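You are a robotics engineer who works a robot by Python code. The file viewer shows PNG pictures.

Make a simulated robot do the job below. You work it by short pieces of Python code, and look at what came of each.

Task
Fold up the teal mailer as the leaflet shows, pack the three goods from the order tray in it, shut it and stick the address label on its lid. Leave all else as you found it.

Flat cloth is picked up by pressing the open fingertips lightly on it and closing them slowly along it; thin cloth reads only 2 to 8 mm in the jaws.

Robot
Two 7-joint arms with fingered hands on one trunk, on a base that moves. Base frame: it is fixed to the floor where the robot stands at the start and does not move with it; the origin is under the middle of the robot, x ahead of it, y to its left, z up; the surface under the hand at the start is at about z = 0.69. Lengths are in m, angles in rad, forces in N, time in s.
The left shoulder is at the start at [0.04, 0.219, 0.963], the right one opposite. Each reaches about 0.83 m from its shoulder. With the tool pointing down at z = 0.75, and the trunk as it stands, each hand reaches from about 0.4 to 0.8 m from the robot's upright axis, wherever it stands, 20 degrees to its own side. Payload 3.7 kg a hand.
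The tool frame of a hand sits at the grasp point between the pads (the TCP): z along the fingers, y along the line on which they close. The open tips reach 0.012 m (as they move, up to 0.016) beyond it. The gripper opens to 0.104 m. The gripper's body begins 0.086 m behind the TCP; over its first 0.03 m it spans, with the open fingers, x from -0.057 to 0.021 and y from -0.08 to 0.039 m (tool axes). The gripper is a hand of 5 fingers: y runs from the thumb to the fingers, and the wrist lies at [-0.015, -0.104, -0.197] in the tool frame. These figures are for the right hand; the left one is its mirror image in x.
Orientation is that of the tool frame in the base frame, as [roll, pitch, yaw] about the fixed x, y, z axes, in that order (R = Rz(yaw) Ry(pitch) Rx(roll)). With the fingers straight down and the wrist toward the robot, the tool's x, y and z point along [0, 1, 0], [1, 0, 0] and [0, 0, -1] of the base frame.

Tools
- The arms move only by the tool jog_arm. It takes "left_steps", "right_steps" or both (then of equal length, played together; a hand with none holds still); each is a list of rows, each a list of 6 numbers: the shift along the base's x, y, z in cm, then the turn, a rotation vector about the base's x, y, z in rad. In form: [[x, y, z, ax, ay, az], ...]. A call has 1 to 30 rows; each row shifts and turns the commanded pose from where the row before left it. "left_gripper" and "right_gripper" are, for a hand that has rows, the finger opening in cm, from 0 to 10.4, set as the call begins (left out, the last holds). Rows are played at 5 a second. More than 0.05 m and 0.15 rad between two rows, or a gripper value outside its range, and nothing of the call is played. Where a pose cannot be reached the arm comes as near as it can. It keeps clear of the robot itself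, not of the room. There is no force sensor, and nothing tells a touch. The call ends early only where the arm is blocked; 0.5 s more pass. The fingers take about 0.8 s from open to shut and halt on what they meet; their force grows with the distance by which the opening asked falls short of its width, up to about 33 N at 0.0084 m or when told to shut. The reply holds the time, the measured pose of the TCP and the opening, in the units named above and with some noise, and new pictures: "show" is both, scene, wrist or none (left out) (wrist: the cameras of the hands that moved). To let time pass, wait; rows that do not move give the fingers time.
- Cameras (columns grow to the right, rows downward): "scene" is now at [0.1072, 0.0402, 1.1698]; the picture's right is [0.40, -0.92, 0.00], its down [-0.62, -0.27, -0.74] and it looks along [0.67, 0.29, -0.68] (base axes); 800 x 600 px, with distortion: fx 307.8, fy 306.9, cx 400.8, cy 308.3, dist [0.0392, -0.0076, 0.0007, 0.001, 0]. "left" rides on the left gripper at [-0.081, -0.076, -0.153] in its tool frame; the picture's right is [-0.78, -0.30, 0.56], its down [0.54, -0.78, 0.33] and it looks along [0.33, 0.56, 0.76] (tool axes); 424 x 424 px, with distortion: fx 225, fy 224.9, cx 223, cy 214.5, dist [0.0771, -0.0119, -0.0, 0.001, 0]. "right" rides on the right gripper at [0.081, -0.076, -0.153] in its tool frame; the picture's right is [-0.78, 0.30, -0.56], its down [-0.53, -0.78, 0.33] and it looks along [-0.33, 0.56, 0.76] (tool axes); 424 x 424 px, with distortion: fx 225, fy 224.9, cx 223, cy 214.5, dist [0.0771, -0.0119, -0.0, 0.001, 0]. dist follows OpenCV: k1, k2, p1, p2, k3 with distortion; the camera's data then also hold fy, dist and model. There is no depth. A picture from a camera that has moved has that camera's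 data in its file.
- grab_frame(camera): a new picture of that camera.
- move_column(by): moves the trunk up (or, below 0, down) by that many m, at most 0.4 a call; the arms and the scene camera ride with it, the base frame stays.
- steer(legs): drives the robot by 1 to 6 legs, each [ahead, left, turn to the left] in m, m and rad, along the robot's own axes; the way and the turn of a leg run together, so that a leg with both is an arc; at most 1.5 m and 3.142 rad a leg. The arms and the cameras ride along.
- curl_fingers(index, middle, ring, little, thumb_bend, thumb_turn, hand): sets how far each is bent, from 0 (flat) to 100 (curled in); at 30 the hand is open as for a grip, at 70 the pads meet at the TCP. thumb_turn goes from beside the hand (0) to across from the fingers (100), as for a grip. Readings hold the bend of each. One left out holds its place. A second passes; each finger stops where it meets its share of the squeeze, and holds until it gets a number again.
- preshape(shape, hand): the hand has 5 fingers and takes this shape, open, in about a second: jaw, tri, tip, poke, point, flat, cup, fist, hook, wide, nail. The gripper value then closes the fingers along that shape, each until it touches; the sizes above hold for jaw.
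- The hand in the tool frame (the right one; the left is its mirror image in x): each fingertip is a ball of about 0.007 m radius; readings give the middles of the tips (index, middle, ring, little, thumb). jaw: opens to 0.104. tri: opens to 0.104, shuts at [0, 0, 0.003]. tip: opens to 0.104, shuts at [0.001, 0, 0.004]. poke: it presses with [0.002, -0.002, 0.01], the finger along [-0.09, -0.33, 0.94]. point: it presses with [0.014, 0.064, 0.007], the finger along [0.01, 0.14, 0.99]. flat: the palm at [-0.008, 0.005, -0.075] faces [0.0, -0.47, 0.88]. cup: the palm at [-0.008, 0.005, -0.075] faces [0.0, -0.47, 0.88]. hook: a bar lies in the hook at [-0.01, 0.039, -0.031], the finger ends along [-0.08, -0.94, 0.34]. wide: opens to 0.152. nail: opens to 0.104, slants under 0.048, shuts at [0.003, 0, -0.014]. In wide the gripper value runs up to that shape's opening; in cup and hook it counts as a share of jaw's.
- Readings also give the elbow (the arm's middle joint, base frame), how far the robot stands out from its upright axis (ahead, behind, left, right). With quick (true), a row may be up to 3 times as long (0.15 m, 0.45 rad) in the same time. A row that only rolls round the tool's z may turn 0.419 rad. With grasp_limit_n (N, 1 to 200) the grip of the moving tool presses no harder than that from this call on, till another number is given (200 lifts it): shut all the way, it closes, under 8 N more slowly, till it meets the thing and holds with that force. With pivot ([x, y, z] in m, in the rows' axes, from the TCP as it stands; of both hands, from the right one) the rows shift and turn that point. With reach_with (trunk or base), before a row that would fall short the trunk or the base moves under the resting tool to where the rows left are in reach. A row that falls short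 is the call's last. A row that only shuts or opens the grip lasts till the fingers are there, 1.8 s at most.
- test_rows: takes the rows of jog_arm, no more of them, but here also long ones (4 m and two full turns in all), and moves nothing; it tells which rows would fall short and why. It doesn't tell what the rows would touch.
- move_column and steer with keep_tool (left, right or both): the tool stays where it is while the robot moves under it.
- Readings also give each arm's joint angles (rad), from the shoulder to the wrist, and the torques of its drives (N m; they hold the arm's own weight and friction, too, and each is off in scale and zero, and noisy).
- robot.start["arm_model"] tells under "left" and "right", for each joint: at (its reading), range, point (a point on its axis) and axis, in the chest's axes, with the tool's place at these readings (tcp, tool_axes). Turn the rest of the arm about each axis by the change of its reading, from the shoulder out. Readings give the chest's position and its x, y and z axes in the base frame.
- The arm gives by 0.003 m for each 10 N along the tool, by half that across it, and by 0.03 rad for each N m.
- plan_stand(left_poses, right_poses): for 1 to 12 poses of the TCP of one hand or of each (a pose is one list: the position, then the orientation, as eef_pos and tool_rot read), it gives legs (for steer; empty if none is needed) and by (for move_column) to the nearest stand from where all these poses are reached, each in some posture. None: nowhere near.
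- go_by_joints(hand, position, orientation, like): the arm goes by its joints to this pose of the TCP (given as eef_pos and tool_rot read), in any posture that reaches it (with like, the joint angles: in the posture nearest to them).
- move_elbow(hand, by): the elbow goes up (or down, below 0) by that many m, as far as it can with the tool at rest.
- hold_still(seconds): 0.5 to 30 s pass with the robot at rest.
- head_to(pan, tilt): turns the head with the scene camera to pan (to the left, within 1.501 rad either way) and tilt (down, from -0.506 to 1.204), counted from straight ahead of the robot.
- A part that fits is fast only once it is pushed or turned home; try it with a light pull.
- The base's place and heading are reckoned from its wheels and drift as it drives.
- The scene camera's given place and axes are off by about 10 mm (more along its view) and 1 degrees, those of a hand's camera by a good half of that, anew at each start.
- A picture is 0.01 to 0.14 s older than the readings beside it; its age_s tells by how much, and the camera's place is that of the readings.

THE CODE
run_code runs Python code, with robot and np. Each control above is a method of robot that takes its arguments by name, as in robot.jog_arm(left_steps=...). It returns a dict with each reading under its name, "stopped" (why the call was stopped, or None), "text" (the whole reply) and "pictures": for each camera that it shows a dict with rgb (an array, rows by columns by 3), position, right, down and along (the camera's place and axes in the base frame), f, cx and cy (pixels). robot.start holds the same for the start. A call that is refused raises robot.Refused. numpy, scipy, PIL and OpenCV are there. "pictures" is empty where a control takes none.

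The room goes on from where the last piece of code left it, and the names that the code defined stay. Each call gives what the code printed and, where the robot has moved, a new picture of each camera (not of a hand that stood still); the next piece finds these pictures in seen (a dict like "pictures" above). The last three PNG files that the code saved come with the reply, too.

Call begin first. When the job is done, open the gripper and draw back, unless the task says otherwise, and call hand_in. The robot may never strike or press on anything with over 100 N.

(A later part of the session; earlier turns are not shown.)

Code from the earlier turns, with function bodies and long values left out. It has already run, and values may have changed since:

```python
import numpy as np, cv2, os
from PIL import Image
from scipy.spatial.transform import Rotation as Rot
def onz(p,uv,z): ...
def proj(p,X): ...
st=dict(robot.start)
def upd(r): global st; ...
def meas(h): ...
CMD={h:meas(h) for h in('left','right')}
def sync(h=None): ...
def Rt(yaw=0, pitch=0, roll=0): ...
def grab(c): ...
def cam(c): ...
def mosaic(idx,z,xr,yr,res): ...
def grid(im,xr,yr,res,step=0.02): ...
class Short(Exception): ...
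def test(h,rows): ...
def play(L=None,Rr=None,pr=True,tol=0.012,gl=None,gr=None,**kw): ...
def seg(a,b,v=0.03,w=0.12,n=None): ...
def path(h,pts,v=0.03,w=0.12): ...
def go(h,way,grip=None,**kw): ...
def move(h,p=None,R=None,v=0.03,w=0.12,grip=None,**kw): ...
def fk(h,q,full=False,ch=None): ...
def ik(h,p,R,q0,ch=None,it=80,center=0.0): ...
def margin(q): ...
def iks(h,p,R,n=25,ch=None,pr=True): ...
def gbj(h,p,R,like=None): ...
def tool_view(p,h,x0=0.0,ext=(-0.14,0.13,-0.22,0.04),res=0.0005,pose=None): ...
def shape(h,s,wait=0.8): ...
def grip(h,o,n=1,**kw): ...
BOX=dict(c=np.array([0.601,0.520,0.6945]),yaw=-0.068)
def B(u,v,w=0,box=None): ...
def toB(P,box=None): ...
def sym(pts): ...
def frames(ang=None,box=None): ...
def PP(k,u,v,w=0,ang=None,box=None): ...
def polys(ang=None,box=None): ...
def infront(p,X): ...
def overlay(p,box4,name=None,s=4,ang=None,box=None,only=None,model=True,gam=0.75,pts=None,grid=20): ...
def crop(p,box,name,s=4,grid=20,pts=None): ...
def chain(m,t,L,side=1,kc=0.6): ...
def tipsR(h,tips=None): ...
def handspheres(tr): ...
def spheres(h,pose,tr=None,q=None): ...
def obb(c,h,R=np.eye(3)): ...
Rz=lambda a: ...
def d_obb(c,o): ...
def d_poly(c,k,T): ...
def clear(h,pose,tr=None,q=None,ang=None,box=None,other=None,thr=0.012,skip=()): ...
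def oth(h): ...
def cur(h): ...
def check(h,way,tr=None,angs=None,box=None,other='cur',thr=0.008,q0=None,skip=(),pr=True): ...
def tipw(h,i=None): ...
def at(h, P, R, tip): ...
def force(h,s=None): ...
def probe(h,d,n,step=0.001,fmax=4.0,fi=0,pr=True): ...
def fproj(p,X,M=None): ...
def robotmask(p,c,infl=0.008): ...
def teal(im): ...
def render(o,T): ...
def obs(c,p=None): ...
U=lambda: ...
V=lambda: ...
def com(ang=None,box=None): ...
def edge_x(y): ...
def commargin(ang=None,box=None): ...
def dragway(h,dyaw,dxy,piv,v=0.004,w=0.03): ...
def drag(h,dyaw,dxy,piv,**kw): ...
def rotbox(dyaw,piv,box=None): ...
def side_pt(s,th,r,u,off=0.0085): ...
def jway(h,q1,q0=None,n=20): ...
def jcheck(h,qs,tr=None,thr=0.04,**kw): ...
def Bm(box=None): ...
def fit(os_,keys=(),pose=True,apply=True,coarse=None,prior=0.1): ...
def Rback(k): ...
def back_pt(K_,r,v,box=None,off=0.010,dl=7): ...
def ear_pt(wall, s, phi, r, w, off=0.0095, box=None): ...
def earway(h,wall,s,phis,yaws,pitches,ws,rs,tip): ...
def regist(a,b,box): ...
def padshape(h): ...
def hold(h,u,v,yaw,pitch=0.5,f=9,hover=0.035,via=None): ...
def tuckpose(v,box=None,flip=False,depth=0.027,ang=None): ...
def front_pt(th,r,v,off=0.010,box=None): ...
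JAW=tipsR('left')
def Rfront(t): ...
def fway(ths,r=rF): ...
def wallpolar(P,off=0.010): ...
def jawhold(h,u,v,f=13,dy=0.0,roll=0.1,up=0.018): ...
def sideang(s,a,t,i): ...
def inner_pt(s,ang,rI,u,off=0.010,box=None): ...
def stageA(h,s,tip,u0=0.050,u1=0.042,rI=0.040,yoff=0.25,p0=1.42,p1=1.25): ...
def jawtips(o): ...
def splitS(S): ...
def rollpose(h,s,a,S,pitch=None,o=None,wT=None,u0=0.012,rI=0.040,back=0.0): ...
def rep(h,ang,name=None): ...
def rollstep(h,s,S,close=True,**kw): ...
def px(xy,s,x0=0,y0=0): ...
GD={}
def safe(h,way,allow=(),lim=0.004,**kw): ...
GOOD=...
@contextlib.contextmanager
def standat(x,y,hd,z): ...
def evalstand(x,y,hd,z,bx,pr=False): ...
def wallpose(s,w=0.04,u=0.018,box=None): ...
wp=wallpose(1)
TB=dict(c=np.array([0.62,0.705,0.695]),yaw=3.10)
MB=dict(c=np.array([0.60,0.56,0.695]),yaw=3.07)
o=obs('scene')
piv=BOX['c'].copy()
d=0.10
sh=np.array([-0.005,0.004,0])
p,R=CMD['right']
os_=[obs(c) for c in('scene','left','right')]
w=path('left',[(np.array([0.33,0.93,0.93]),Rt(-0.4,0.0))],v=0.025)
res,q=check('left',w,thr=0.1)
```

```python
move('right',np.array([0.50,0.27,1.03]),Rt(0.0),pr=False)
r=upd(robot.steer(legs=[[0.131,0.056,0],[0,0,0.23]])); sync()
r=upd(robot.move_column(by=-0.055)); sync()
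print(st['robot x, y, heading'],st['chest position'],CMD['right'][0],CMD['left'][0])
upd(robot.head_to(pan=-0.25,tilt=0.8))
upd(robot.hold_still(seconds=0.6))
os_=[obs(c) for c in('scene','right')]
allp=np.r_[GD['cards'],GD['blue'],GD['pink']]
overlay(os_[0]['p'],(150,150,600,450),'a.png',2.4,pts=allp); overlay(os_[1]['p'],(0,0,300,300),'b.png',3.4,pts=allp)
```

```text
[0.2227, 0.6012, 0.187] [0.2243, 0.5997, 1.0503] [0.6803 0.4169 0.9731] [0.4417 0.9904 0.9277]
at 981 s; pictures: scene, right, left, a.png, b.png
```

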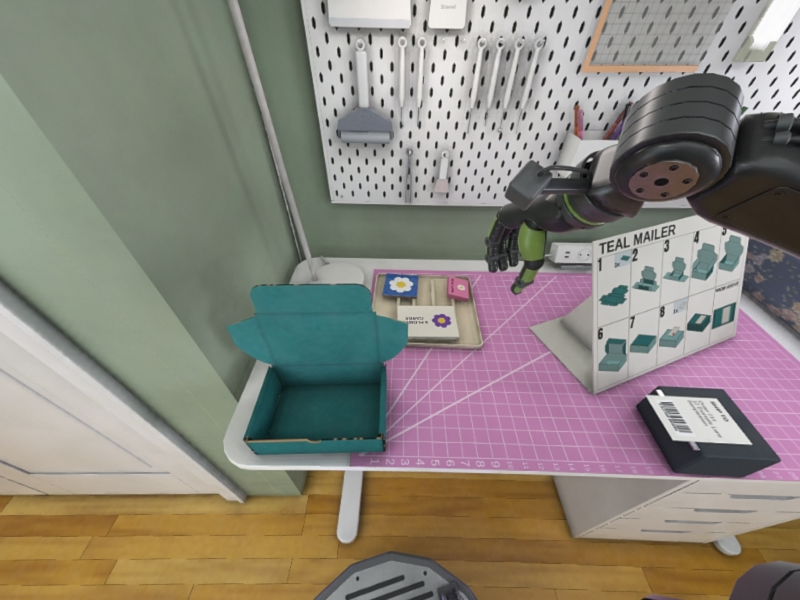

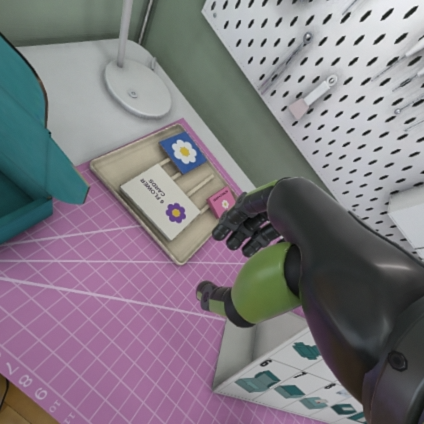

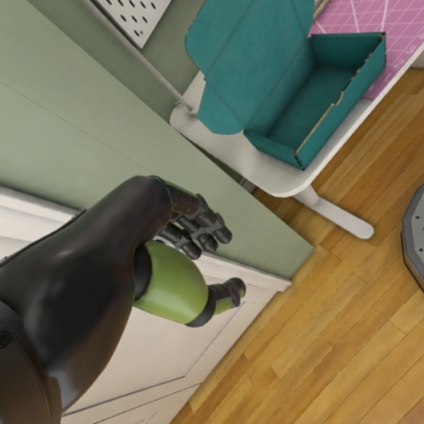

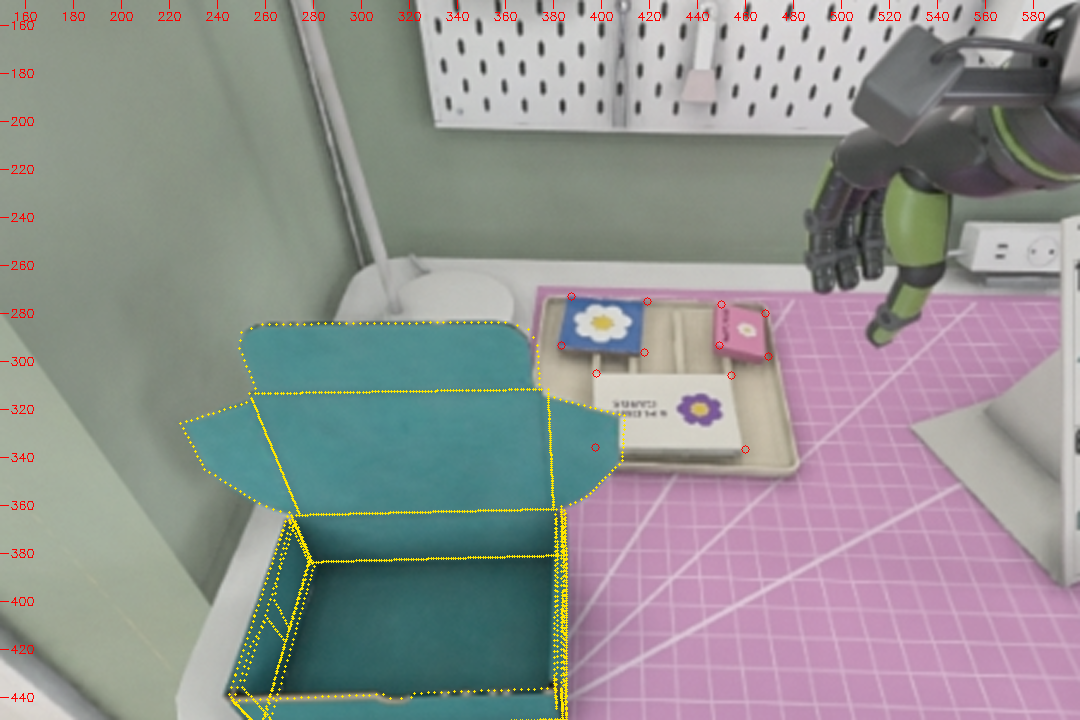

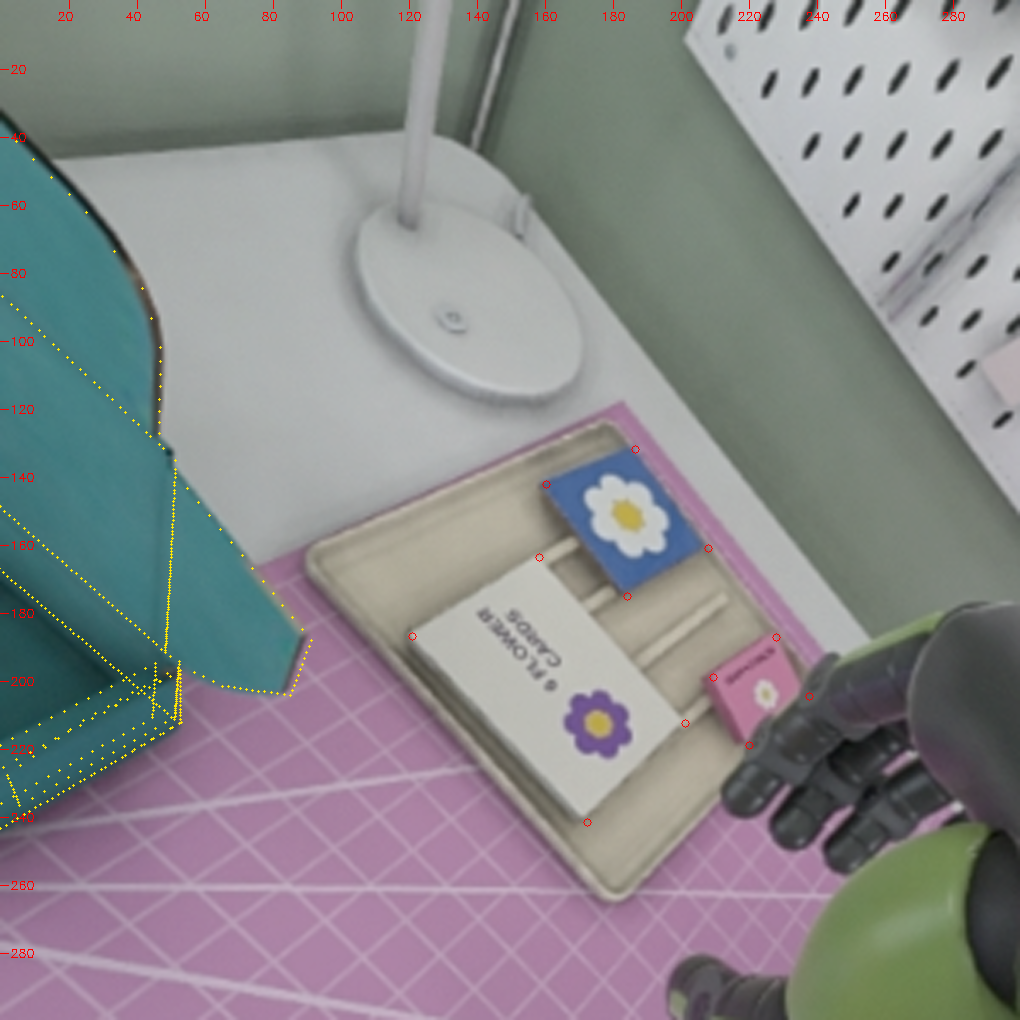

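```python
os_.append(obs('left')); fit(os_,[])
for k in GD: GD[k]=GD[k]+[0,0.003,0]
for k in GOOD: GOOD[k]['c']=GOOD[k]['c']+[0,0.003,0]
shape('right','wide'); grip('right',11.3,3,grasp_limit_n=10); W113=tipsR('right'); print(W113,st['right_opening'])
g=GOOD['cards']; RC=Rt(g['yaw'],0,-0.06); PC=g['c']+Rz(g['yaw'])@[0.001,0.003,0]; PC[2]=0.7112
w=path('right',[(PC+[-0.02,-0.05,0.16],RC),(PC+[0,0,0.06],RC),(PC+[0,0,0.018],RC)],v=0.02)
res,q=check('right',w+[(PC,RC)],thr=0.04,skip=('goods','tray','desk')); print(np.round(q,2))
go('right',safe('right',w,lim=0.01,skip=('goods','tray','desk'),pr=False)); upd(robot.hold_still(seconds=0.6))
def look2(h,pts,sbox,hbox,z=None,names=('a.png','b.png')):
    t=tipw(h)[[0,1,2,4]]; 
    if z is not None: t2=t.copy(); t2[:,2]=z; t=np.r_[t,t2]
    for c,bx,n in(('scene',sbox,names[0]),(h,hbox,names[1])):
        p=grab(c); s=1000/(bx[2]-bx[0]); im=overlay(p,bx,None,s,model=False,gam=0.85,pts=t)
        for u,v in proj(p,pts): cv2.drawMarker(im,(int((u-bx[0]+.5)*s),int((v-bx[1]+.5)*s)),(255,255,0),cv2.MARKER_CROSS,12,1)
        Image.fromarray(im).save(n)
look2('right',GD['cards'],(360,260,500,370),(120,120,380,380),z=0.7127)
```

```text
fit 5604->5447 c [0.6283 0.7051 0.695 ] yaw 3.104 {}
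[[ 0.0056  0.0633  0.0011]
 [-0.0113  0.0638  0.0012]
 [-0.0271  0.0645 -0.0022]
 [-0.0431  0.0607 -0.0222]
 [-0.0009 -0.065  -0.0008]] 0.1128
right n 19 margin 0.32 ikerr 0.0000 {'wrist~dL': (25, 18)}
[ 1.24  0.67 -1.54  1.53  0.67 -1.21  1.29]
right t 988.9 pos [0.8415 0.4956 0.7305] err mm [1.  2.1 1.3] rot err [-0.002  0.002 -0.001] open 0.1121 q [1.368, 0.681, -1.67, 1.557, 0.754, -1.19, 1.34]
at 990 s; pictures: scene, right, a.png, b.png
```

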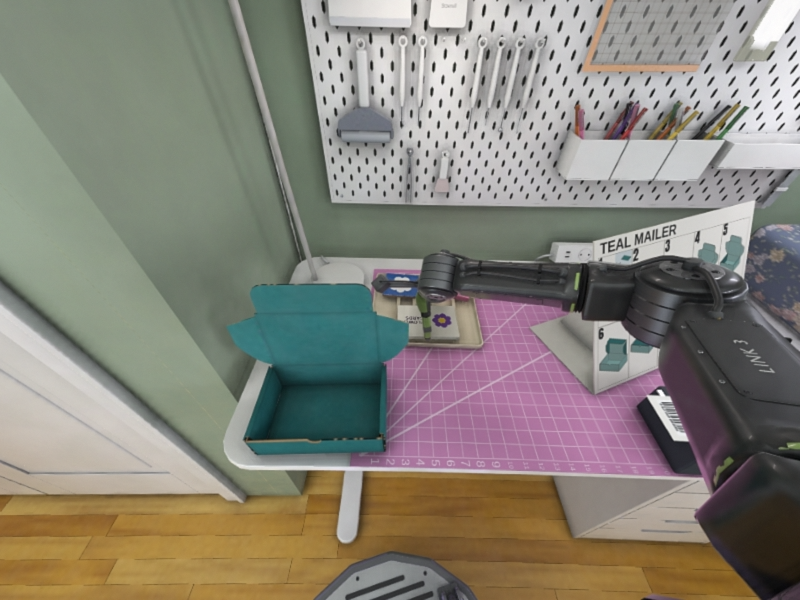

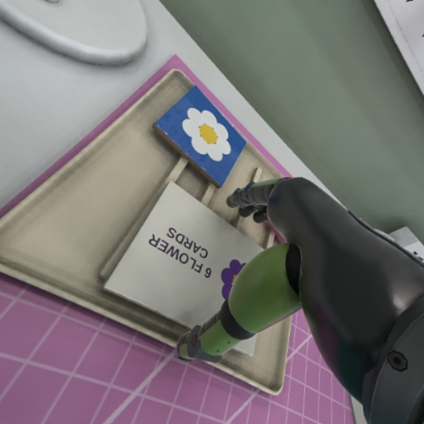

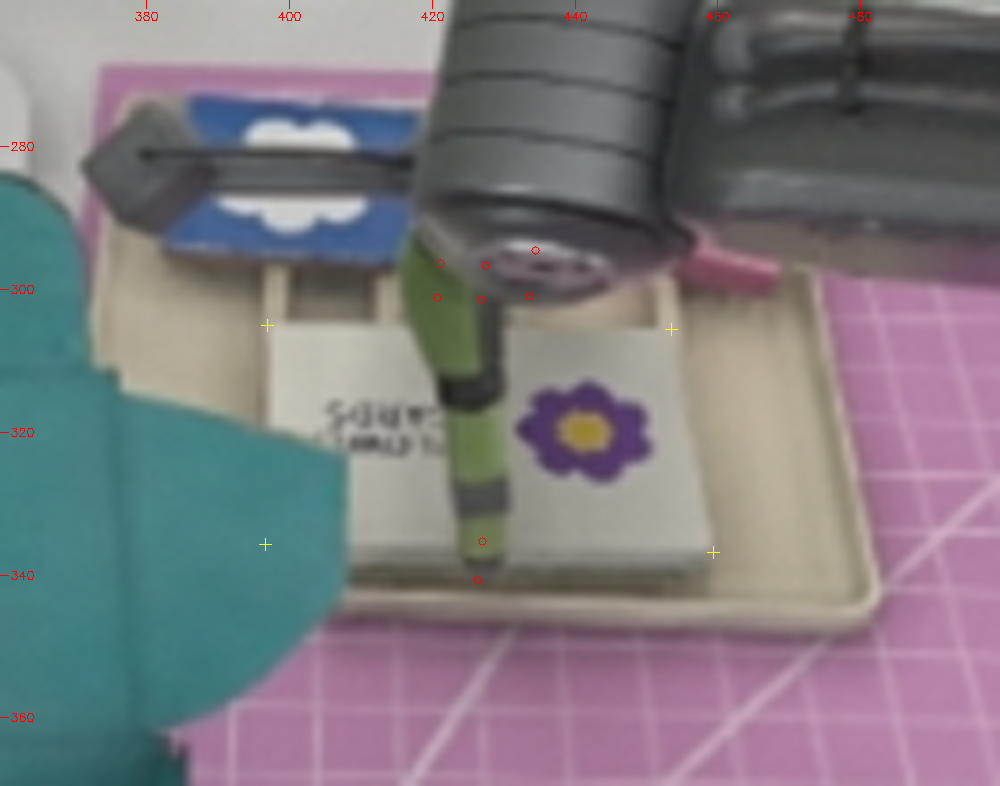

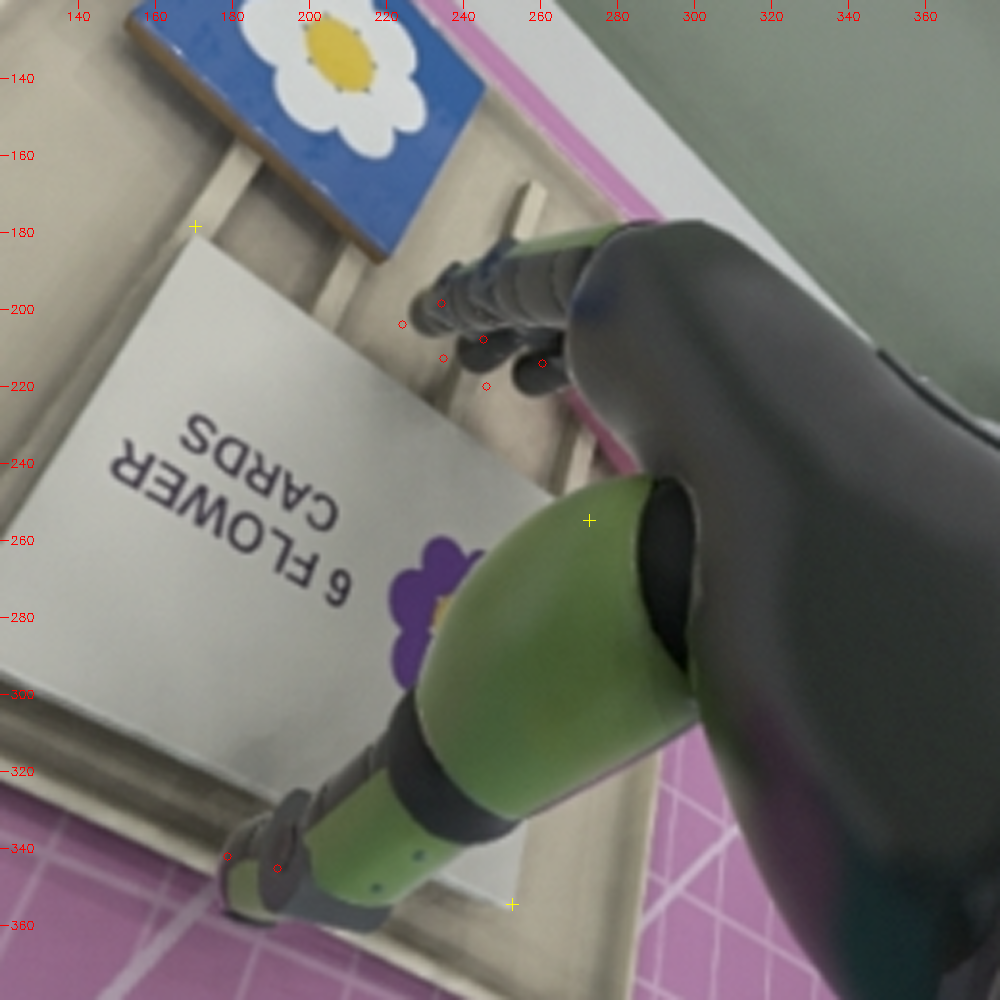

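```python
move('right',PC+[0,0,0.004],v=0.005,pr=False); move('right',PC,v=0.002)
print(np.round(tipw('right'),4),force('right'))
grip('right',8.5,5,grasp_limit_n=10); print(st['right_opening'],np.round(tipw('right'),4),st['right_bend'])
move('right',PC+[0,0,0.02],v=0.004); upd(robot.hold_still(seconds=0.6)); print(st['right_opening'])
look2('right',GD['cards']+[0,0,0.02],(360,260,500,370),(100,120,360,380))
```

```text
right t 991.2 pos [0.8416 0.4956 0.7123] err mm [1.1 2.1 1.1] rot err [-0.001  0.002 -0.001] open 0.1122 q [1.356, 0.668, -1.702, 1.531, 0.74, -1.155, 1.363]
[[0.9051 0.4965 0.7108]
 [0.9034 0.4809 0.7105]
 [0.904  0.4641 0.716 ]
 [0.8991 0.4496 0.737 ]
 [0.7767 0.4995 0.7133]] [-7.3633 -3.465  27.3635]
0.0882 [[0.8908 0.4964 0.7089]
 [0.8906 0.4792 0.7093]
 [0.8896 0.463  0.7149]
 [0.8841 0.4487 0.73  ]
 [0.7798 0.4998 0.7127]] [37.0, 36.0, 36.0, 42.0, 36.0, 98.0]
right t 994.4 pos [0.8427 0.4957 0.7304] err mm [ 2.2  2.2 -0.8] rot err [ 0.     0.002 -0.002] open 0.0882 q [1.384, 0.679, -1.682, 1.552, 0.766, -1.187, 1.34]
0.0884
at 995 s; pictures: scene, right, a.png, b.png
```

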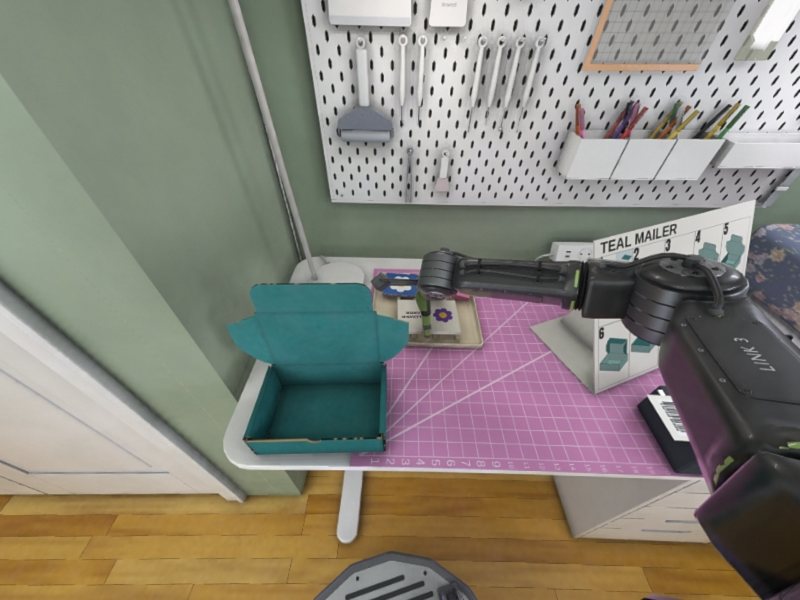

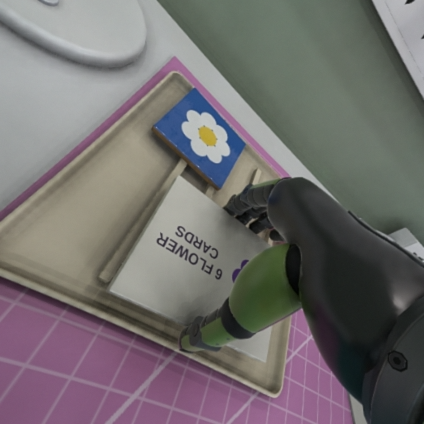

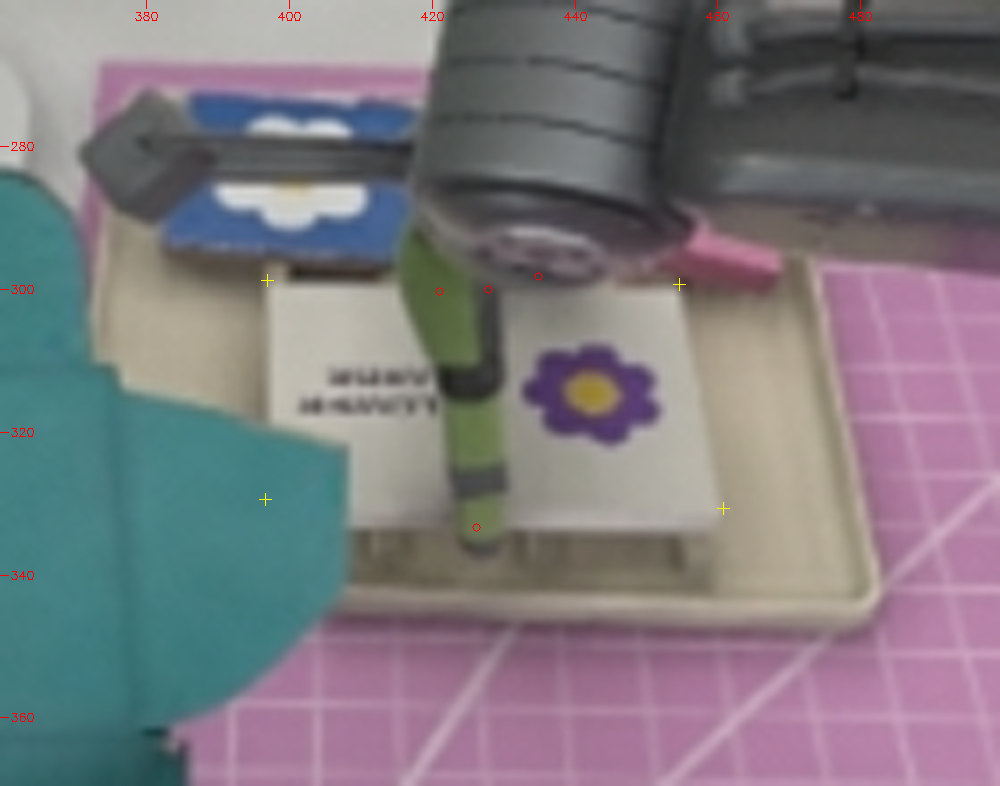

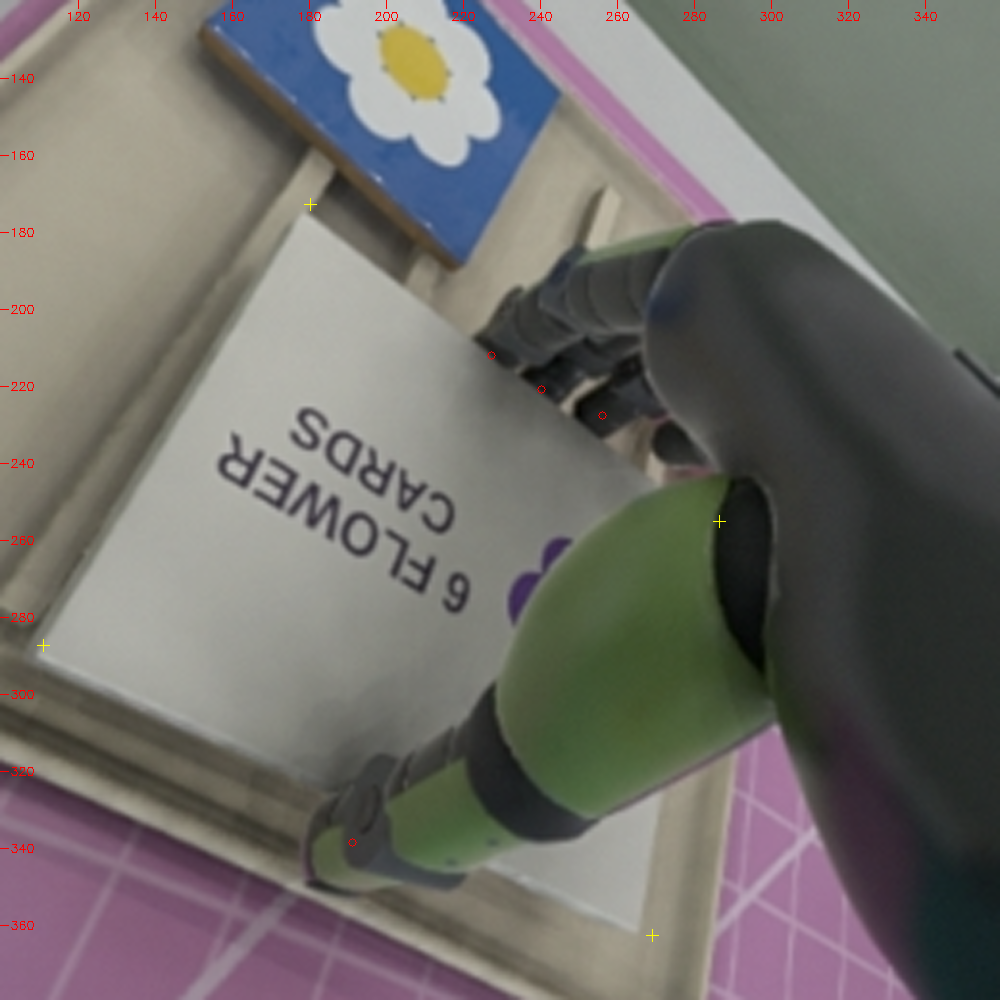

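```python
P1=PC+[0.008,0,0.002]
move('right',P1+[0,0,0.012],v=0.004,pr=False); move('right',P1,v=0.003,pr=False)
grip('right',10.8,3); print(np.round(tipw('right'),4))
RC=Rt(g['yaw'],0.03,-0.06); P2=P1.copy(); P2[0]-=0.003; P2[2]=0.7085
move('right',P2,RC,v=0.002); print(np.round(tipw('right'),4),force('right'))
grip('right',8.0,5,grasp_limit_n=12); print(st['right_opening'],np.round(tipw('right'),4),st['right_bend'])
pk0=grab('right'); m0_=meas('right')
move('right',P2+[0,0,0.03],v=0.004); upd(robot.hold_still(seconds=1.0)); print(st['right_opening'])
pk1=grab('right')
a=overlay(pk0,(90,140,330,380),None,2.5,model=False); b=overlay(pk1,(90,140,330,380),None,2.5,model=False); Image.fromarray(np.hstack([a,b])).save('a.png')
p=grab('scene'); overlay(p,(360,260,500,370),'b.png',7,model=False,pts=tipw('right'))
```

```text
[[0.9091 0.4965 0.7087]
 [0.9078 0.4797 0.7085]
 [0.9066 0.4636 0.7141]
 [0.9021 0.4496 0.7325]
 [0.7867 0.4998 0.7111]]
right t 999.6 pos [0.8468 0.496  0.7063] err mm [ 1.3  2.5 -2.2] rot err [-0.002 -0.    -0.004] open 0.1079 q [1.33, 0.663, -1.691, 1.524, 0.681, -1.147, 1.386]
[[0.9079 0.4968 0.7056]
 [0.9065 0.48   0.7055]
 [0.9063 0.4639 0.7107]
 [0.9    0.4501 0.7294]
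 [0.7862 0.5008 0.7032]] [-7.9421 -3.3505 27.3933]
0.0972 [[0.8993 0.4941 0.7072]
 [0.899  0.4785 0.7066]
 [0.8979 0.4618 0.7124]
 [0.8873 0.4483 0.7256]
 [0.7877 0.4973 0.7048]] [36.0, 35.0, 34.0, 43.0, 34.0, 98.0]
right t 1002.7 pos [0.8465 0.4952 0.7375] err mm [ 1.   1.7 -1. ] rot err [-0.002 -0.    -0.004] open 0.0972 q [1.389, 0.681, -1.686, 1.562, 0.733, -1.189, 1.361]
0.0972
at 1004 s; pictures: scene, right, a.png, b.png
```

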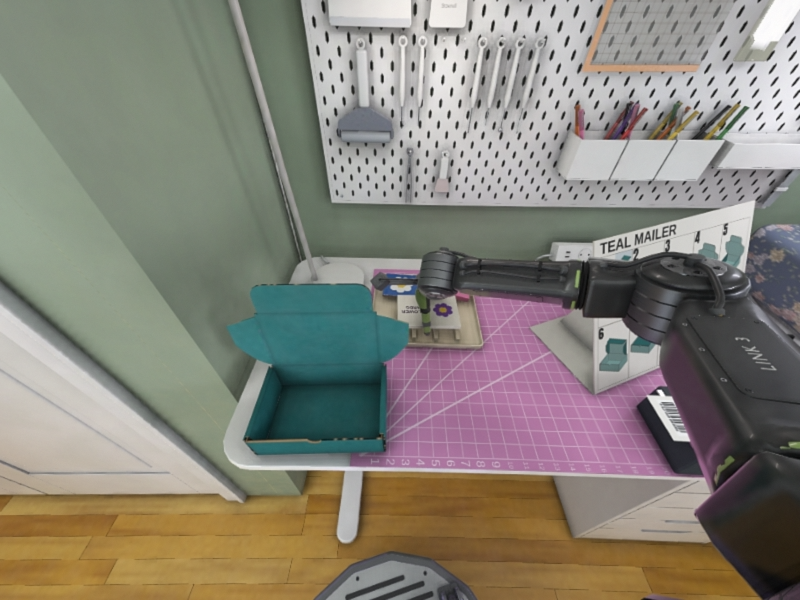

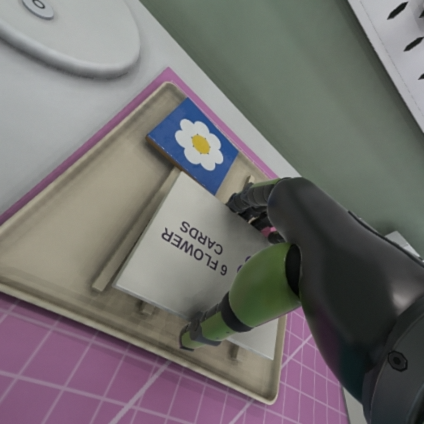

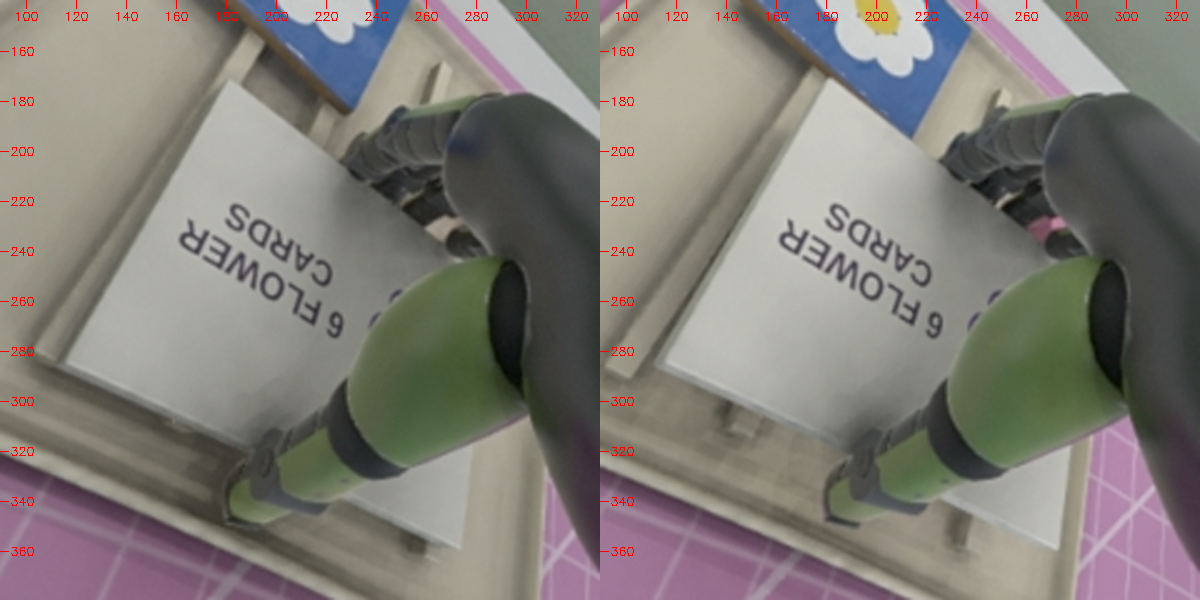

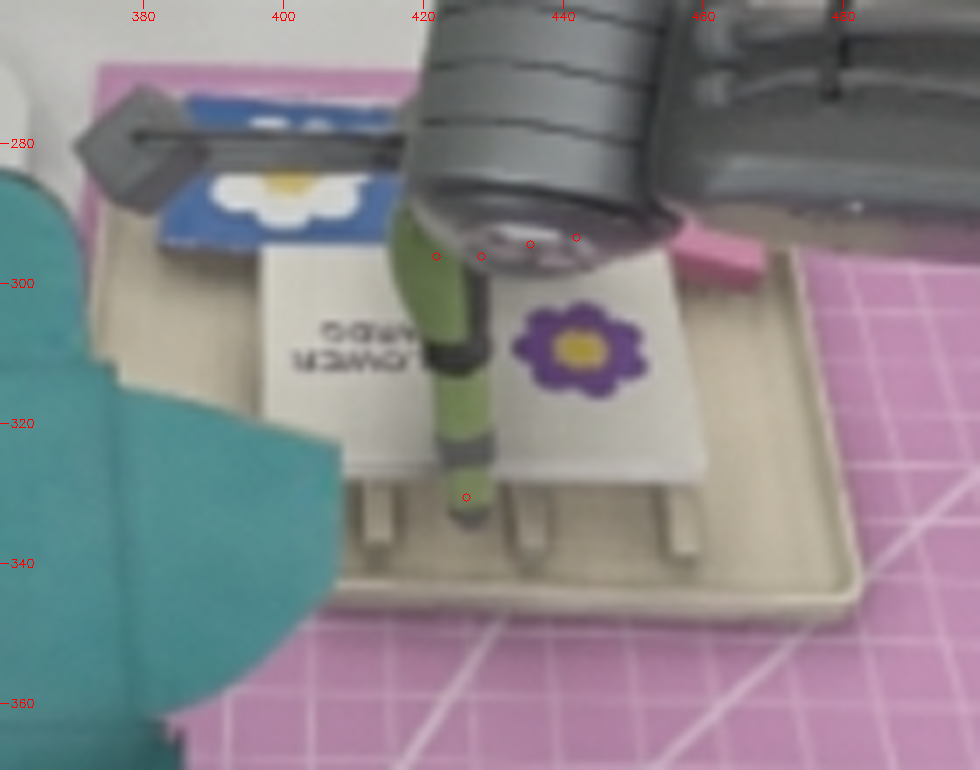

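```python
c3=onz(pk0,[(181,171.5),(115.5,285),(273.5,358.5)],0.7127); cen=(c3[0]+c3[2])/2; e1=c3[0]-c3[1]; e2=c3[1]-c3[2]
pyaw=(np.arctan2(e1[1],e1[0])+np.arctan2(e2[1],e2[0])-np.pi/2)/2
print(cen,np.linalg.norm(e1),np.linalg.norm(e2),pyaw)
Tl=m0_[1].T@(cen-m0_[0]); print('pack top centre in tool',Tl)
tips=tipsR('right'); print(tips)
yb=BOX['yaw']-np.pi
RD=Rz(yb-pyaw)@RC
ymid=(tips[0,1]+tips[4,1])/2
def dropP(w,u=0.002,v=0.0): return B(u,v,w)-RD@np.array([Tl[0],ymid,0])*[1,1,0]
for k,d in sorted(clear('right',(dropP(0.0125),RD),None,None,thr=0.012).items(),key=lambda x:x[1])[:12]: print(k,round(d*1000,1),end='; ')
print()
w=path('right',[(P2+[0,0,0.07],RC),(np.array([0.82,0.43,0.82]),RC),(np.array([0.63,0.45,0.83]),Rz(0.35)@RC),(np.array([0.60,0.56,0.83]),Rz(0.3)@RC),(dropP(0.11,0.015),RD)],v=0.02)
res,q=check('right',w,thr=0.04,skip=('goods','tray','desk')); print(np.round(q,2))
def objclear(h,way,cen_t,half,Rrel,keys=('dL','dR','lid','tuck','K','F','SL','SR','TL','TR','IL','IR')):
    g=np.array([[a,b,c] for a in np.linspace(-1,1,7) for b in np.linspace(-1,1,7) for c in(-1,1)])*half@Rrel.T+cen_t
    T=frames(); out={}
    for i,(p,R) in enumerate(way):
        X=g@R.T+p
        for k in keys:
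            d=d_poly(X,k,T).min()
            if d<out.get(k,(0.03,))[0]: out[k]=(d,i)
    return {k:(round(d*1000),i) for k,(d,i) in out.items()}
Rrel=m0_[1].T@Rz(pyaw)
print(objclear('right',w,Tl+[0,0,0.004],np.array([0.05,0.07,0.004]),Rrel))
```

```text
[0.8457 0.4896 0.7127] 0.09871914528796794 0.13852445037569888 -0.06144579926589344
pack top centre in tool [-0.0043 -0.0004 -0.0034]
[[ 0.0046  0.0525  0.0031]
 [-0.0109  0.0534  0.0047]
 [-0.028   0.0537  0.    ]
 [-0.0425  0.0435 -0.0126]
 [ 0.0006 -0.0582  0.0018]]
mid~K -2.2; midT~K -0.8; thbT~base 0.1; midT~base 1.6; thbT~F 1.8; idxT~base 2.2; idx~K 2.6; ring~K 2.8; idxT~K 3.1; ringT~K 3.3; mid~lid 3.3; thbT~desk 4.6; 
right n 31 margin 0.02 ikerr 0.0186 {'mid~lid': (15, 30), 'midT~lid': (16, 30), 'idx~lid': (20, 30), 'ring~lid': (20, 30), 'idxT~lid': (20, 30), 'ringT~lid': (20, 30), 'mid~dL': (22, 21), 'midT~dL': (22, 21), 'ring~dL': (23, 25), 'ringT~dL': (24, 25), 'idx~dL': (25, 20), 'idxT~dL': (26, 20), 'mid~tuck': (33, 25), 'litT~lid': (33, 30), 'litT~dL': (34, 26), 'ring~tuck': (36, 26), 'thbT~F': (36, 30), 'lit~lid': (36, 30), 'lit~dL': (37, 26)}
[ 1.66  0.05 -1.82  1.92  1.02 -1.71  2.1 ]
{'dL': (28, 25)}
at 1004 s; pictures: none, as the robot has not moved
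```

```python
def trace(h,w,every=2,q0=None):
    q=np.array(st[h+'_joint angles'] if q0 is None else q0)
    for i,x in enumerate(w):
        q,e=ik(h,*x,q,it=14,center=0.1)
        if i%every==0 or i==len(w)-1: print(i,np.round(x[0],3),np.round(q,2),'m%.2f e%.3f'%(margin(q),e))
def testrows(h,w):
    p0,Q0=CMD[h]; rows=[]
    idx=np.unique(np.linspace(0,len(w)-1,min(30,len(w))).round().astype(int))
    for i in idx:
        p,R=w[i]; rows.append([float(x) for x in np.r_[(np.array(p)-p0)*100,Rot.from_matrix(R@Q0.T).as_rotvec()]]); p0,Q0=np.array(p,float),R
    t=robot.test_rows(**{h+'_steps':rows}); print(t['text'].split('\n')[0])
trace('right',w,3); testrows('right',w)
w=path('right',[(P2+[0,0,0.07],RC),(np.array([0.82,0.43,0.83]),Rz(0.2)@RC),(np.array([0.64,0.45,0.84]),Rz(0.7)@RC),(np.array([0.605,0.57,0.83]),Rz(0.55)@RC),(np.array([0.60,0.67,0.82]),Rz(0.2)@RC),(dropP(0.10,0.015),RD)],v=0.02)
trace('right',w,3); testrows('right',w)
res,q=check('right',w,thr=0.03,skip=('goods','tray','desk')); print(objclear('right',w,Tl+[0,0,0.004],np.array([0.05,0.07,0.004]),Rrel))
```

```text
0 [0.846 0.494 0.758] [ 1.41  0.7  -1.64  1.59  0.76 -1.23  1.33] m0.77 e0.000
3 [0.835 0.468 0.795] [ 1.43  0.79 -1.56  1.7   0.8  -1.3   1.26] m0.71 e0.000
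6 [0.82 0.43 0.82] [ 1.44  0.93 -1.51  1.8   0.83 -1.33  1.2 ] m0.68 e0.000
9 [0.763 0.436 0.823] [ 1.41  1.03 -1.49  2.04  0.82 -1.35  1.22] m0.47 e0.000
12 [0.706 0.442 0.826] [ 1.38  1.12 -1.47  2.26  0.81 -1.38  1.23] m0.25 e0.000
15 [0.649 0.448 0.829] [ 1.36  1.2  -1.46  2.46  0.8  -1.39  1.24] m0.05 e0.000
18 [0.62  0.487 0.83 ] [ 1.36  1.04 -1.46  2.49  0.77 -1.55  1.38] m0.02 e0.019
21 [0.605 0.542 0.83 ] [ 1.43  0.77 -1.55  2.49  0.78 -1.71  1.59] m0.02 e0.003
24 [0.604 0.597 0.824] [ 1.53  0.51 -1.67  2.36  0.83 -1.76  1.82] m0.15 e0.000
27 [0.61  0.654 0.814] [ 1.62  0.27 -1.76  2.16  0.92 -1.75  2.  ] m0.26 e0.000
30 [0.616 0.71  0.805] [ 1.66  0.05 -1.82  1.92  1.02 -1.71  2.1 ] m0.30 e0.000
right hand would fall short: row 16 (row 16: joint 4 at its end (1 is at the shoulder); short by 0.004 m and 0.0 rad; another posture of the arm reaches the last pose; with reach_with the robot looks for a place from which the rows are in reach)
0 [0.846 0.494 0.758] [ 1.41  0.7  -1.64  1.59  0.76 -1.23  1.33] m0.77 e0.000
3 [0.835 0.468 0.799] [ 1.43  0.82 -1.56  1.71  0.82 -1.25  1.18] m0.76 e0.000
6 [0.82 0.43 0.83] [ 1.45  0.98 -1.49  1.81  0.92 -1.2   0.97] m0.70 e0.000
9 [0.766 0.436 0.833] [ 1.41  1.1  -1.45  2.02  0.93 -1.18  0.92] m0.49 e0.000
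12 [0.712 0.442 0.836] [ 1.37  1.2  -1.42  2.21  0.96 -1.15  0.85] m0.30 e0.000
15 [0.658 0.448 0.839] [ 1.34  1.3  -1.38  2.38  1.   -1.11  0.77] m0.13 e0.000
18 [0.63  0.484 0.837] [ 1.31  1.19 -1.37  2.47  0.91 -1.24  0.93] m0.04 e0.000
21 [0.615 0.536 0.833] [ 1.32  0.94 -1.4   2.49  0.8  -1.46  1.18] m0.03 e0.000
24 [0.604 0.587 0.828] [ 1.38  0.67 -1.5   2.43  0.76 -1.65  1.43] m0.09 e0.000
27 [0.602 0.637 0.823] [ 1.49  0.41 -1.62  2.28  0.81 -1.76  1.74] m0.23 e0.000
30 [0.605 0.683 0.812] [ 1.59  0.18 -1.74  2.08  0.92 -1.76  1.99] m0.25 e0.000
32 [0.616 0.71  0.795] [ 1.61  0.06 -1.81  1.91  0.97 -1.73  2.08] m0.27 e0.000
every row is in reach
right n 33 margin 0.03 ikerr 0.0000 {'ring~dL': (13, 21), 'mid~dL': (13, 20), 'ringT~dL': (14, 21), 'midT~dL': (14, 20), 'mid~lid': (15, 32), 'midT~lid': (16, 32), 'idx~lid': (19, 32), 'ring~lid': (19, 32), 'idxT~lid': (20, 32), 'ringT~lid': (20, 32), 'idx~dL': (22, 19), 'idxT~dL': (23, 19), 'litT~dL': (23, 22), 'thbT~F': (26, 32), 'lit~dL': (26, 22)}
{'dL': (17, 24)}
at 1004 s; pictures: scene
```

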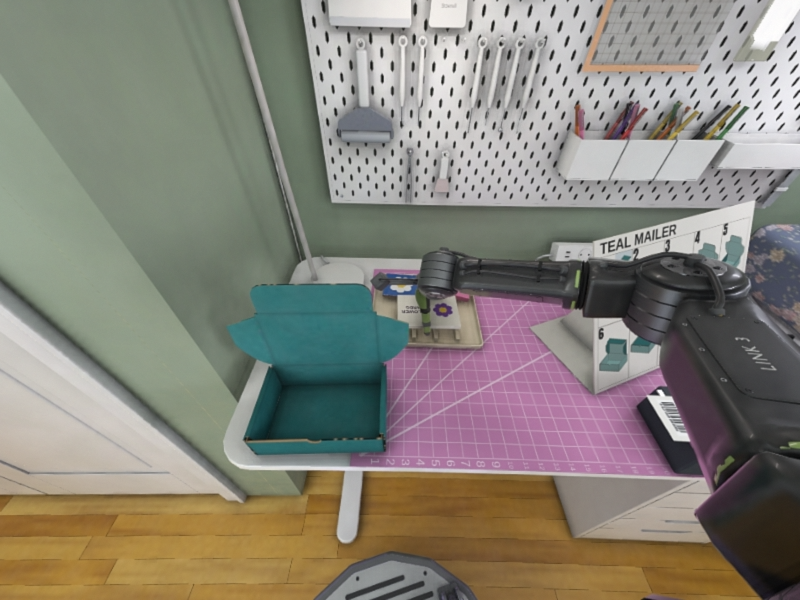

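```python
ROUTE=[(np.array([0.82,0.43,0.83]),0.2),(np.array([0.64,0.445,0.84]),0.7),(np.array([0.602,0.56,0.83]),0.65),(np.array([0.597,0.67,0.82]),0.2)]
w=path('right',[(P2+[0,0,0.07],RC)]+[(p,Rz(a)@RC) for p,a in ROUTE]+[(dropP(0.10,0.012),RD)],v=0.016,w=0.08)
go('right',safe('right',w,lim=0.008,skip=('goods','tray','desk')))
move('right',dropP(0.082,0.003),v=0.006); upd(robot.hold_still(seconds=0.6)); print(st['right_opening'])
os_=[obs(c) for c in('scene','left')]; fit(os_,[],apply=False)
def packpts(h='right'):
    p,R=meas(h); return np.array([[a*0.05,b*0.07,0] for a,b in((-1,1),(1,1),(1,-1),(-1,-1))])@Rrel.T@R.T+p+R@Tl
only=['base','F','K','TL','TR']
overlay(grab('right'),(0,40,400,424),'a.png',2.5,only=only,pts=packpts())
overlay(os_[1]['p'],(200,0,424,224),'b.png',4.4,only=only,pts=np.r_[packpts(),tipw('right')])
print(np.round(toB(tipw('right'))*1000,1),np.round(toB(packpts())*1000,1))
```

```text
right n 40 margin 0.02 ikerr 0.0014 {}
right t 1012.8 pos [0.6192 0.7109 0.7933] err mm [-0.1  1.2 -1.7] rot err [-0.001  0.003  0.001] open 0.0962 q [1.492, 0.093, -1.71, 1.911, 0.874, -1.819, 2.004]
right t 1013.9 pos [0.629  0.7105 0.7763] err mm [ 0.7  1.1 -0.7] rot err [0.001 0.002 0.002] open 0.0962 q [1.491, 0.098, -1.761, 1.881, 0.855, -1.759, 2.005]
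0.0962
fit 4609->4438 c [0.6266 0.7064 0.695 ] yaw 3.096 {}
[[-52.7 -11.3  79.7]
 [-53.9   6.1  78.7]
 [-54.5  22.2  84.3]
 [-43.3  36.6  97.6]
 [ 58.4  -6.4  78. ]] [[ 50.4 -71.   85.4]
 [-49.6 -71.6  85.2]
 [-50.5  68.4  84.5]
 [ 49.5  69.   84.7]]
at 1015 s; pictures: scene, right, a.png, b.png
```

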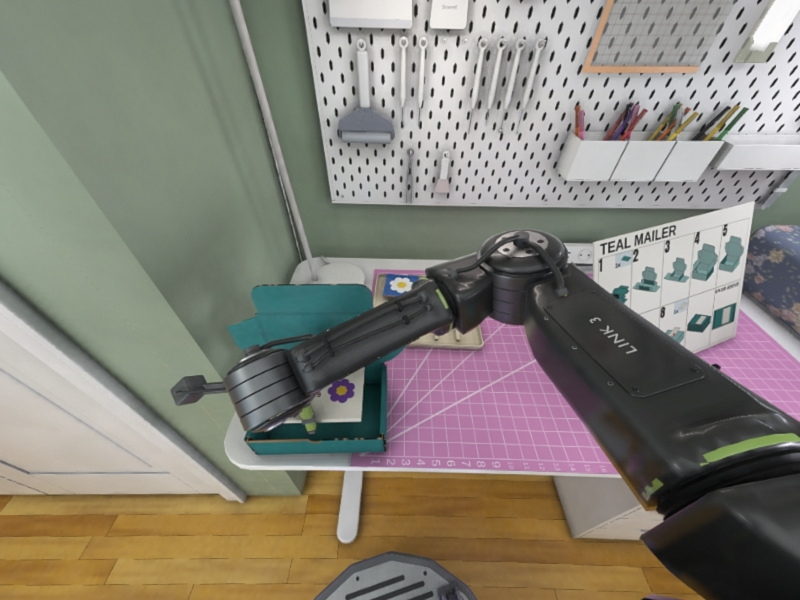

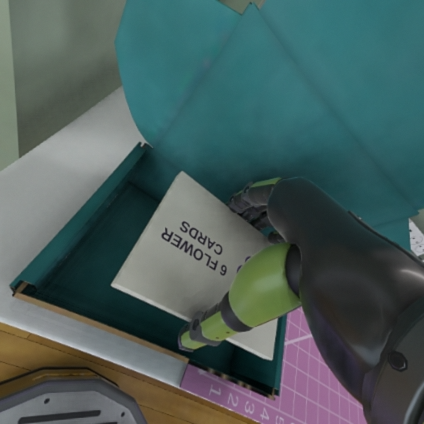

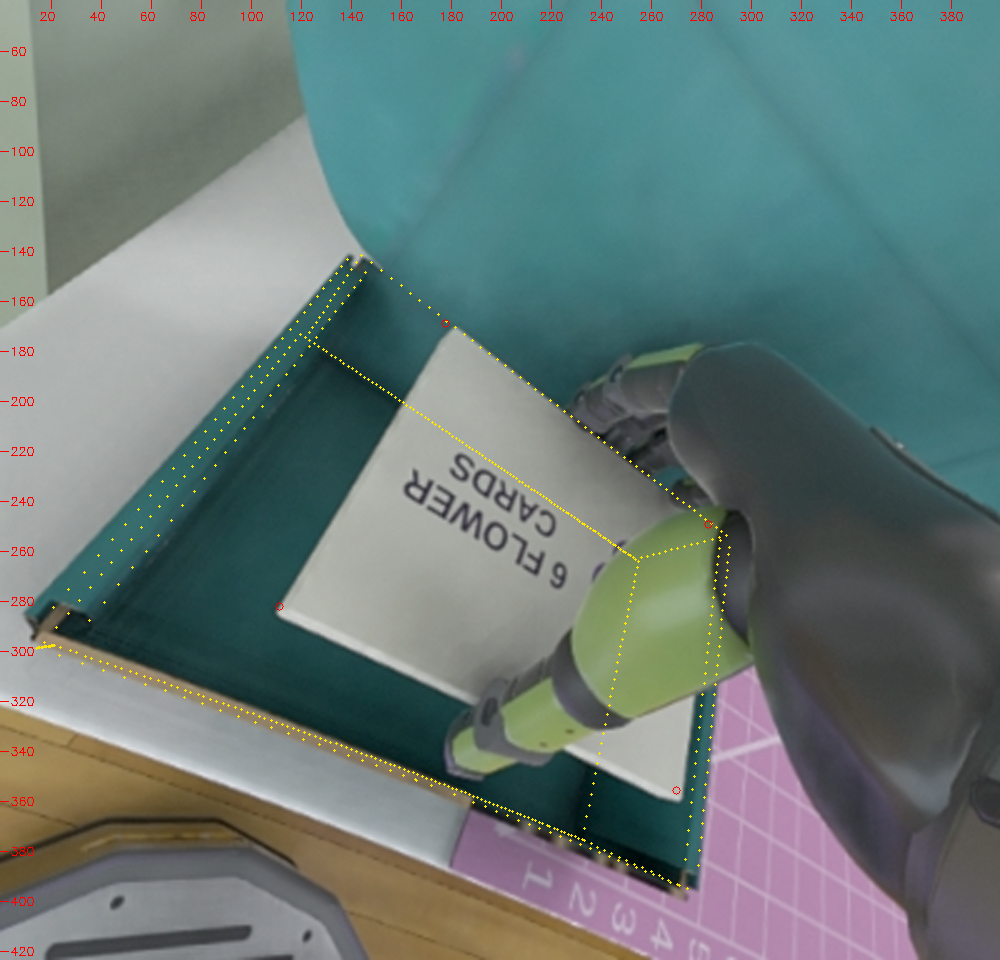

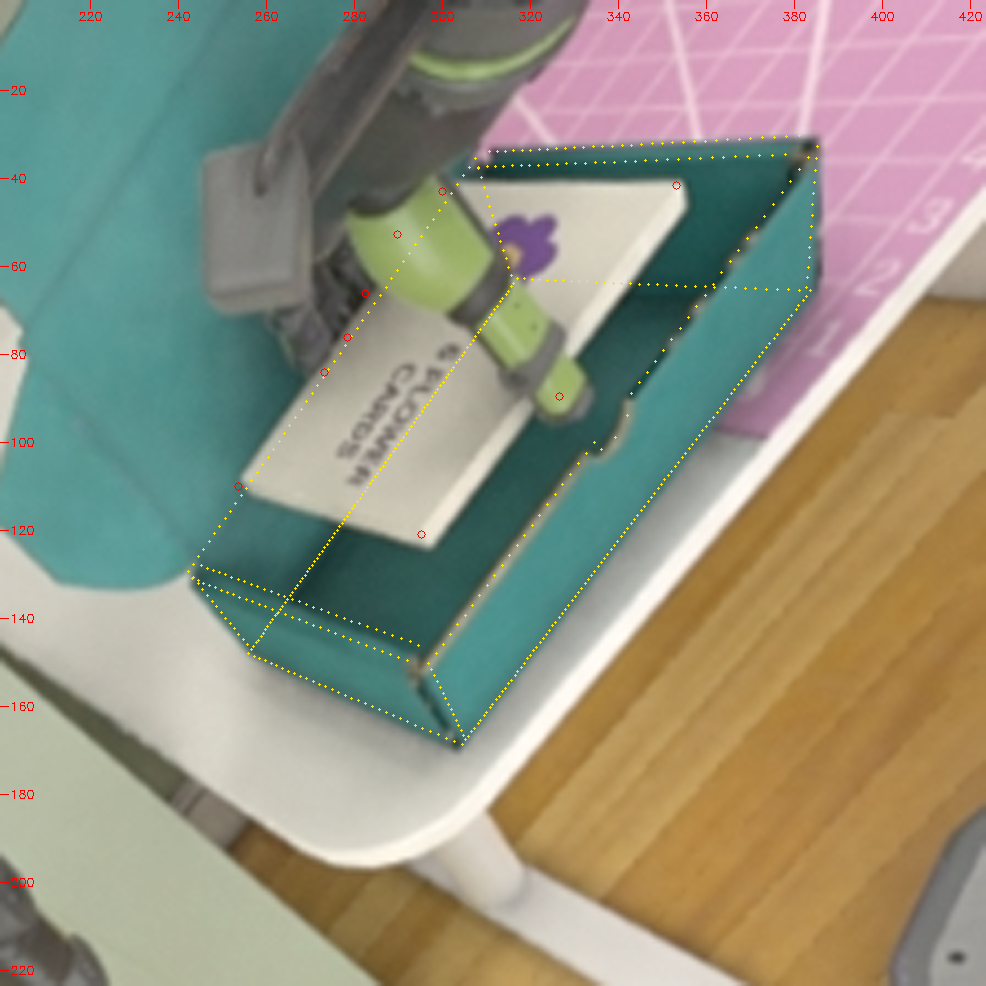

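```python
f0=force('right')
for w_ in(0.062,0.04,0.022,0.013):
    move('right',dropP(w_,0.002),v=0.005,pr=False); print(w_,np.round((meas('right')[0]-CMD['right'][0])*1000,1),np.round(force('right')-f0,1),np.round(toB(tipw('right'))[[0,1,4]]*1000,1).tolist(),st['right_opening'])
overlay(grab('right'),(0,40,400,424),'a.png',2.5,only=only,pts=packpts())
```

```text
0.062 [1.2 0.6 0.2] [ 1.9  0.3 -3.5] [[-54.2, -10.7, 60.6], [-55.5, 6.7, 59.6], [56.9, -5.8, 58.9]] 0.0962
0.04 [-1.2  1.1 -1.4] [ 1.6  0.7 -2.5] [[-51.8, -11.1, 37.0], [-53.0, 6.3, 36.0], [59.3, -6.2, 35.3]] 0.0962
0.022 [1.2 3.  2.2] [ 1.7  1.5 -5.5] [[-54.1, -13.0, 22.8], [-55.3, 4.4, 21.9], [55.6, -7.2, 20.4]] 0.0962
0.013 [1.2 1.8 2.6] [  3.1   1.9 -10.8] [[-54.2, -11.8, 14.4], [-55.4, 5.6, 13.5], [56.0, -6.2, 11.7]] 0.0963
at 1020 s; pictures: scene, right, a.png
```

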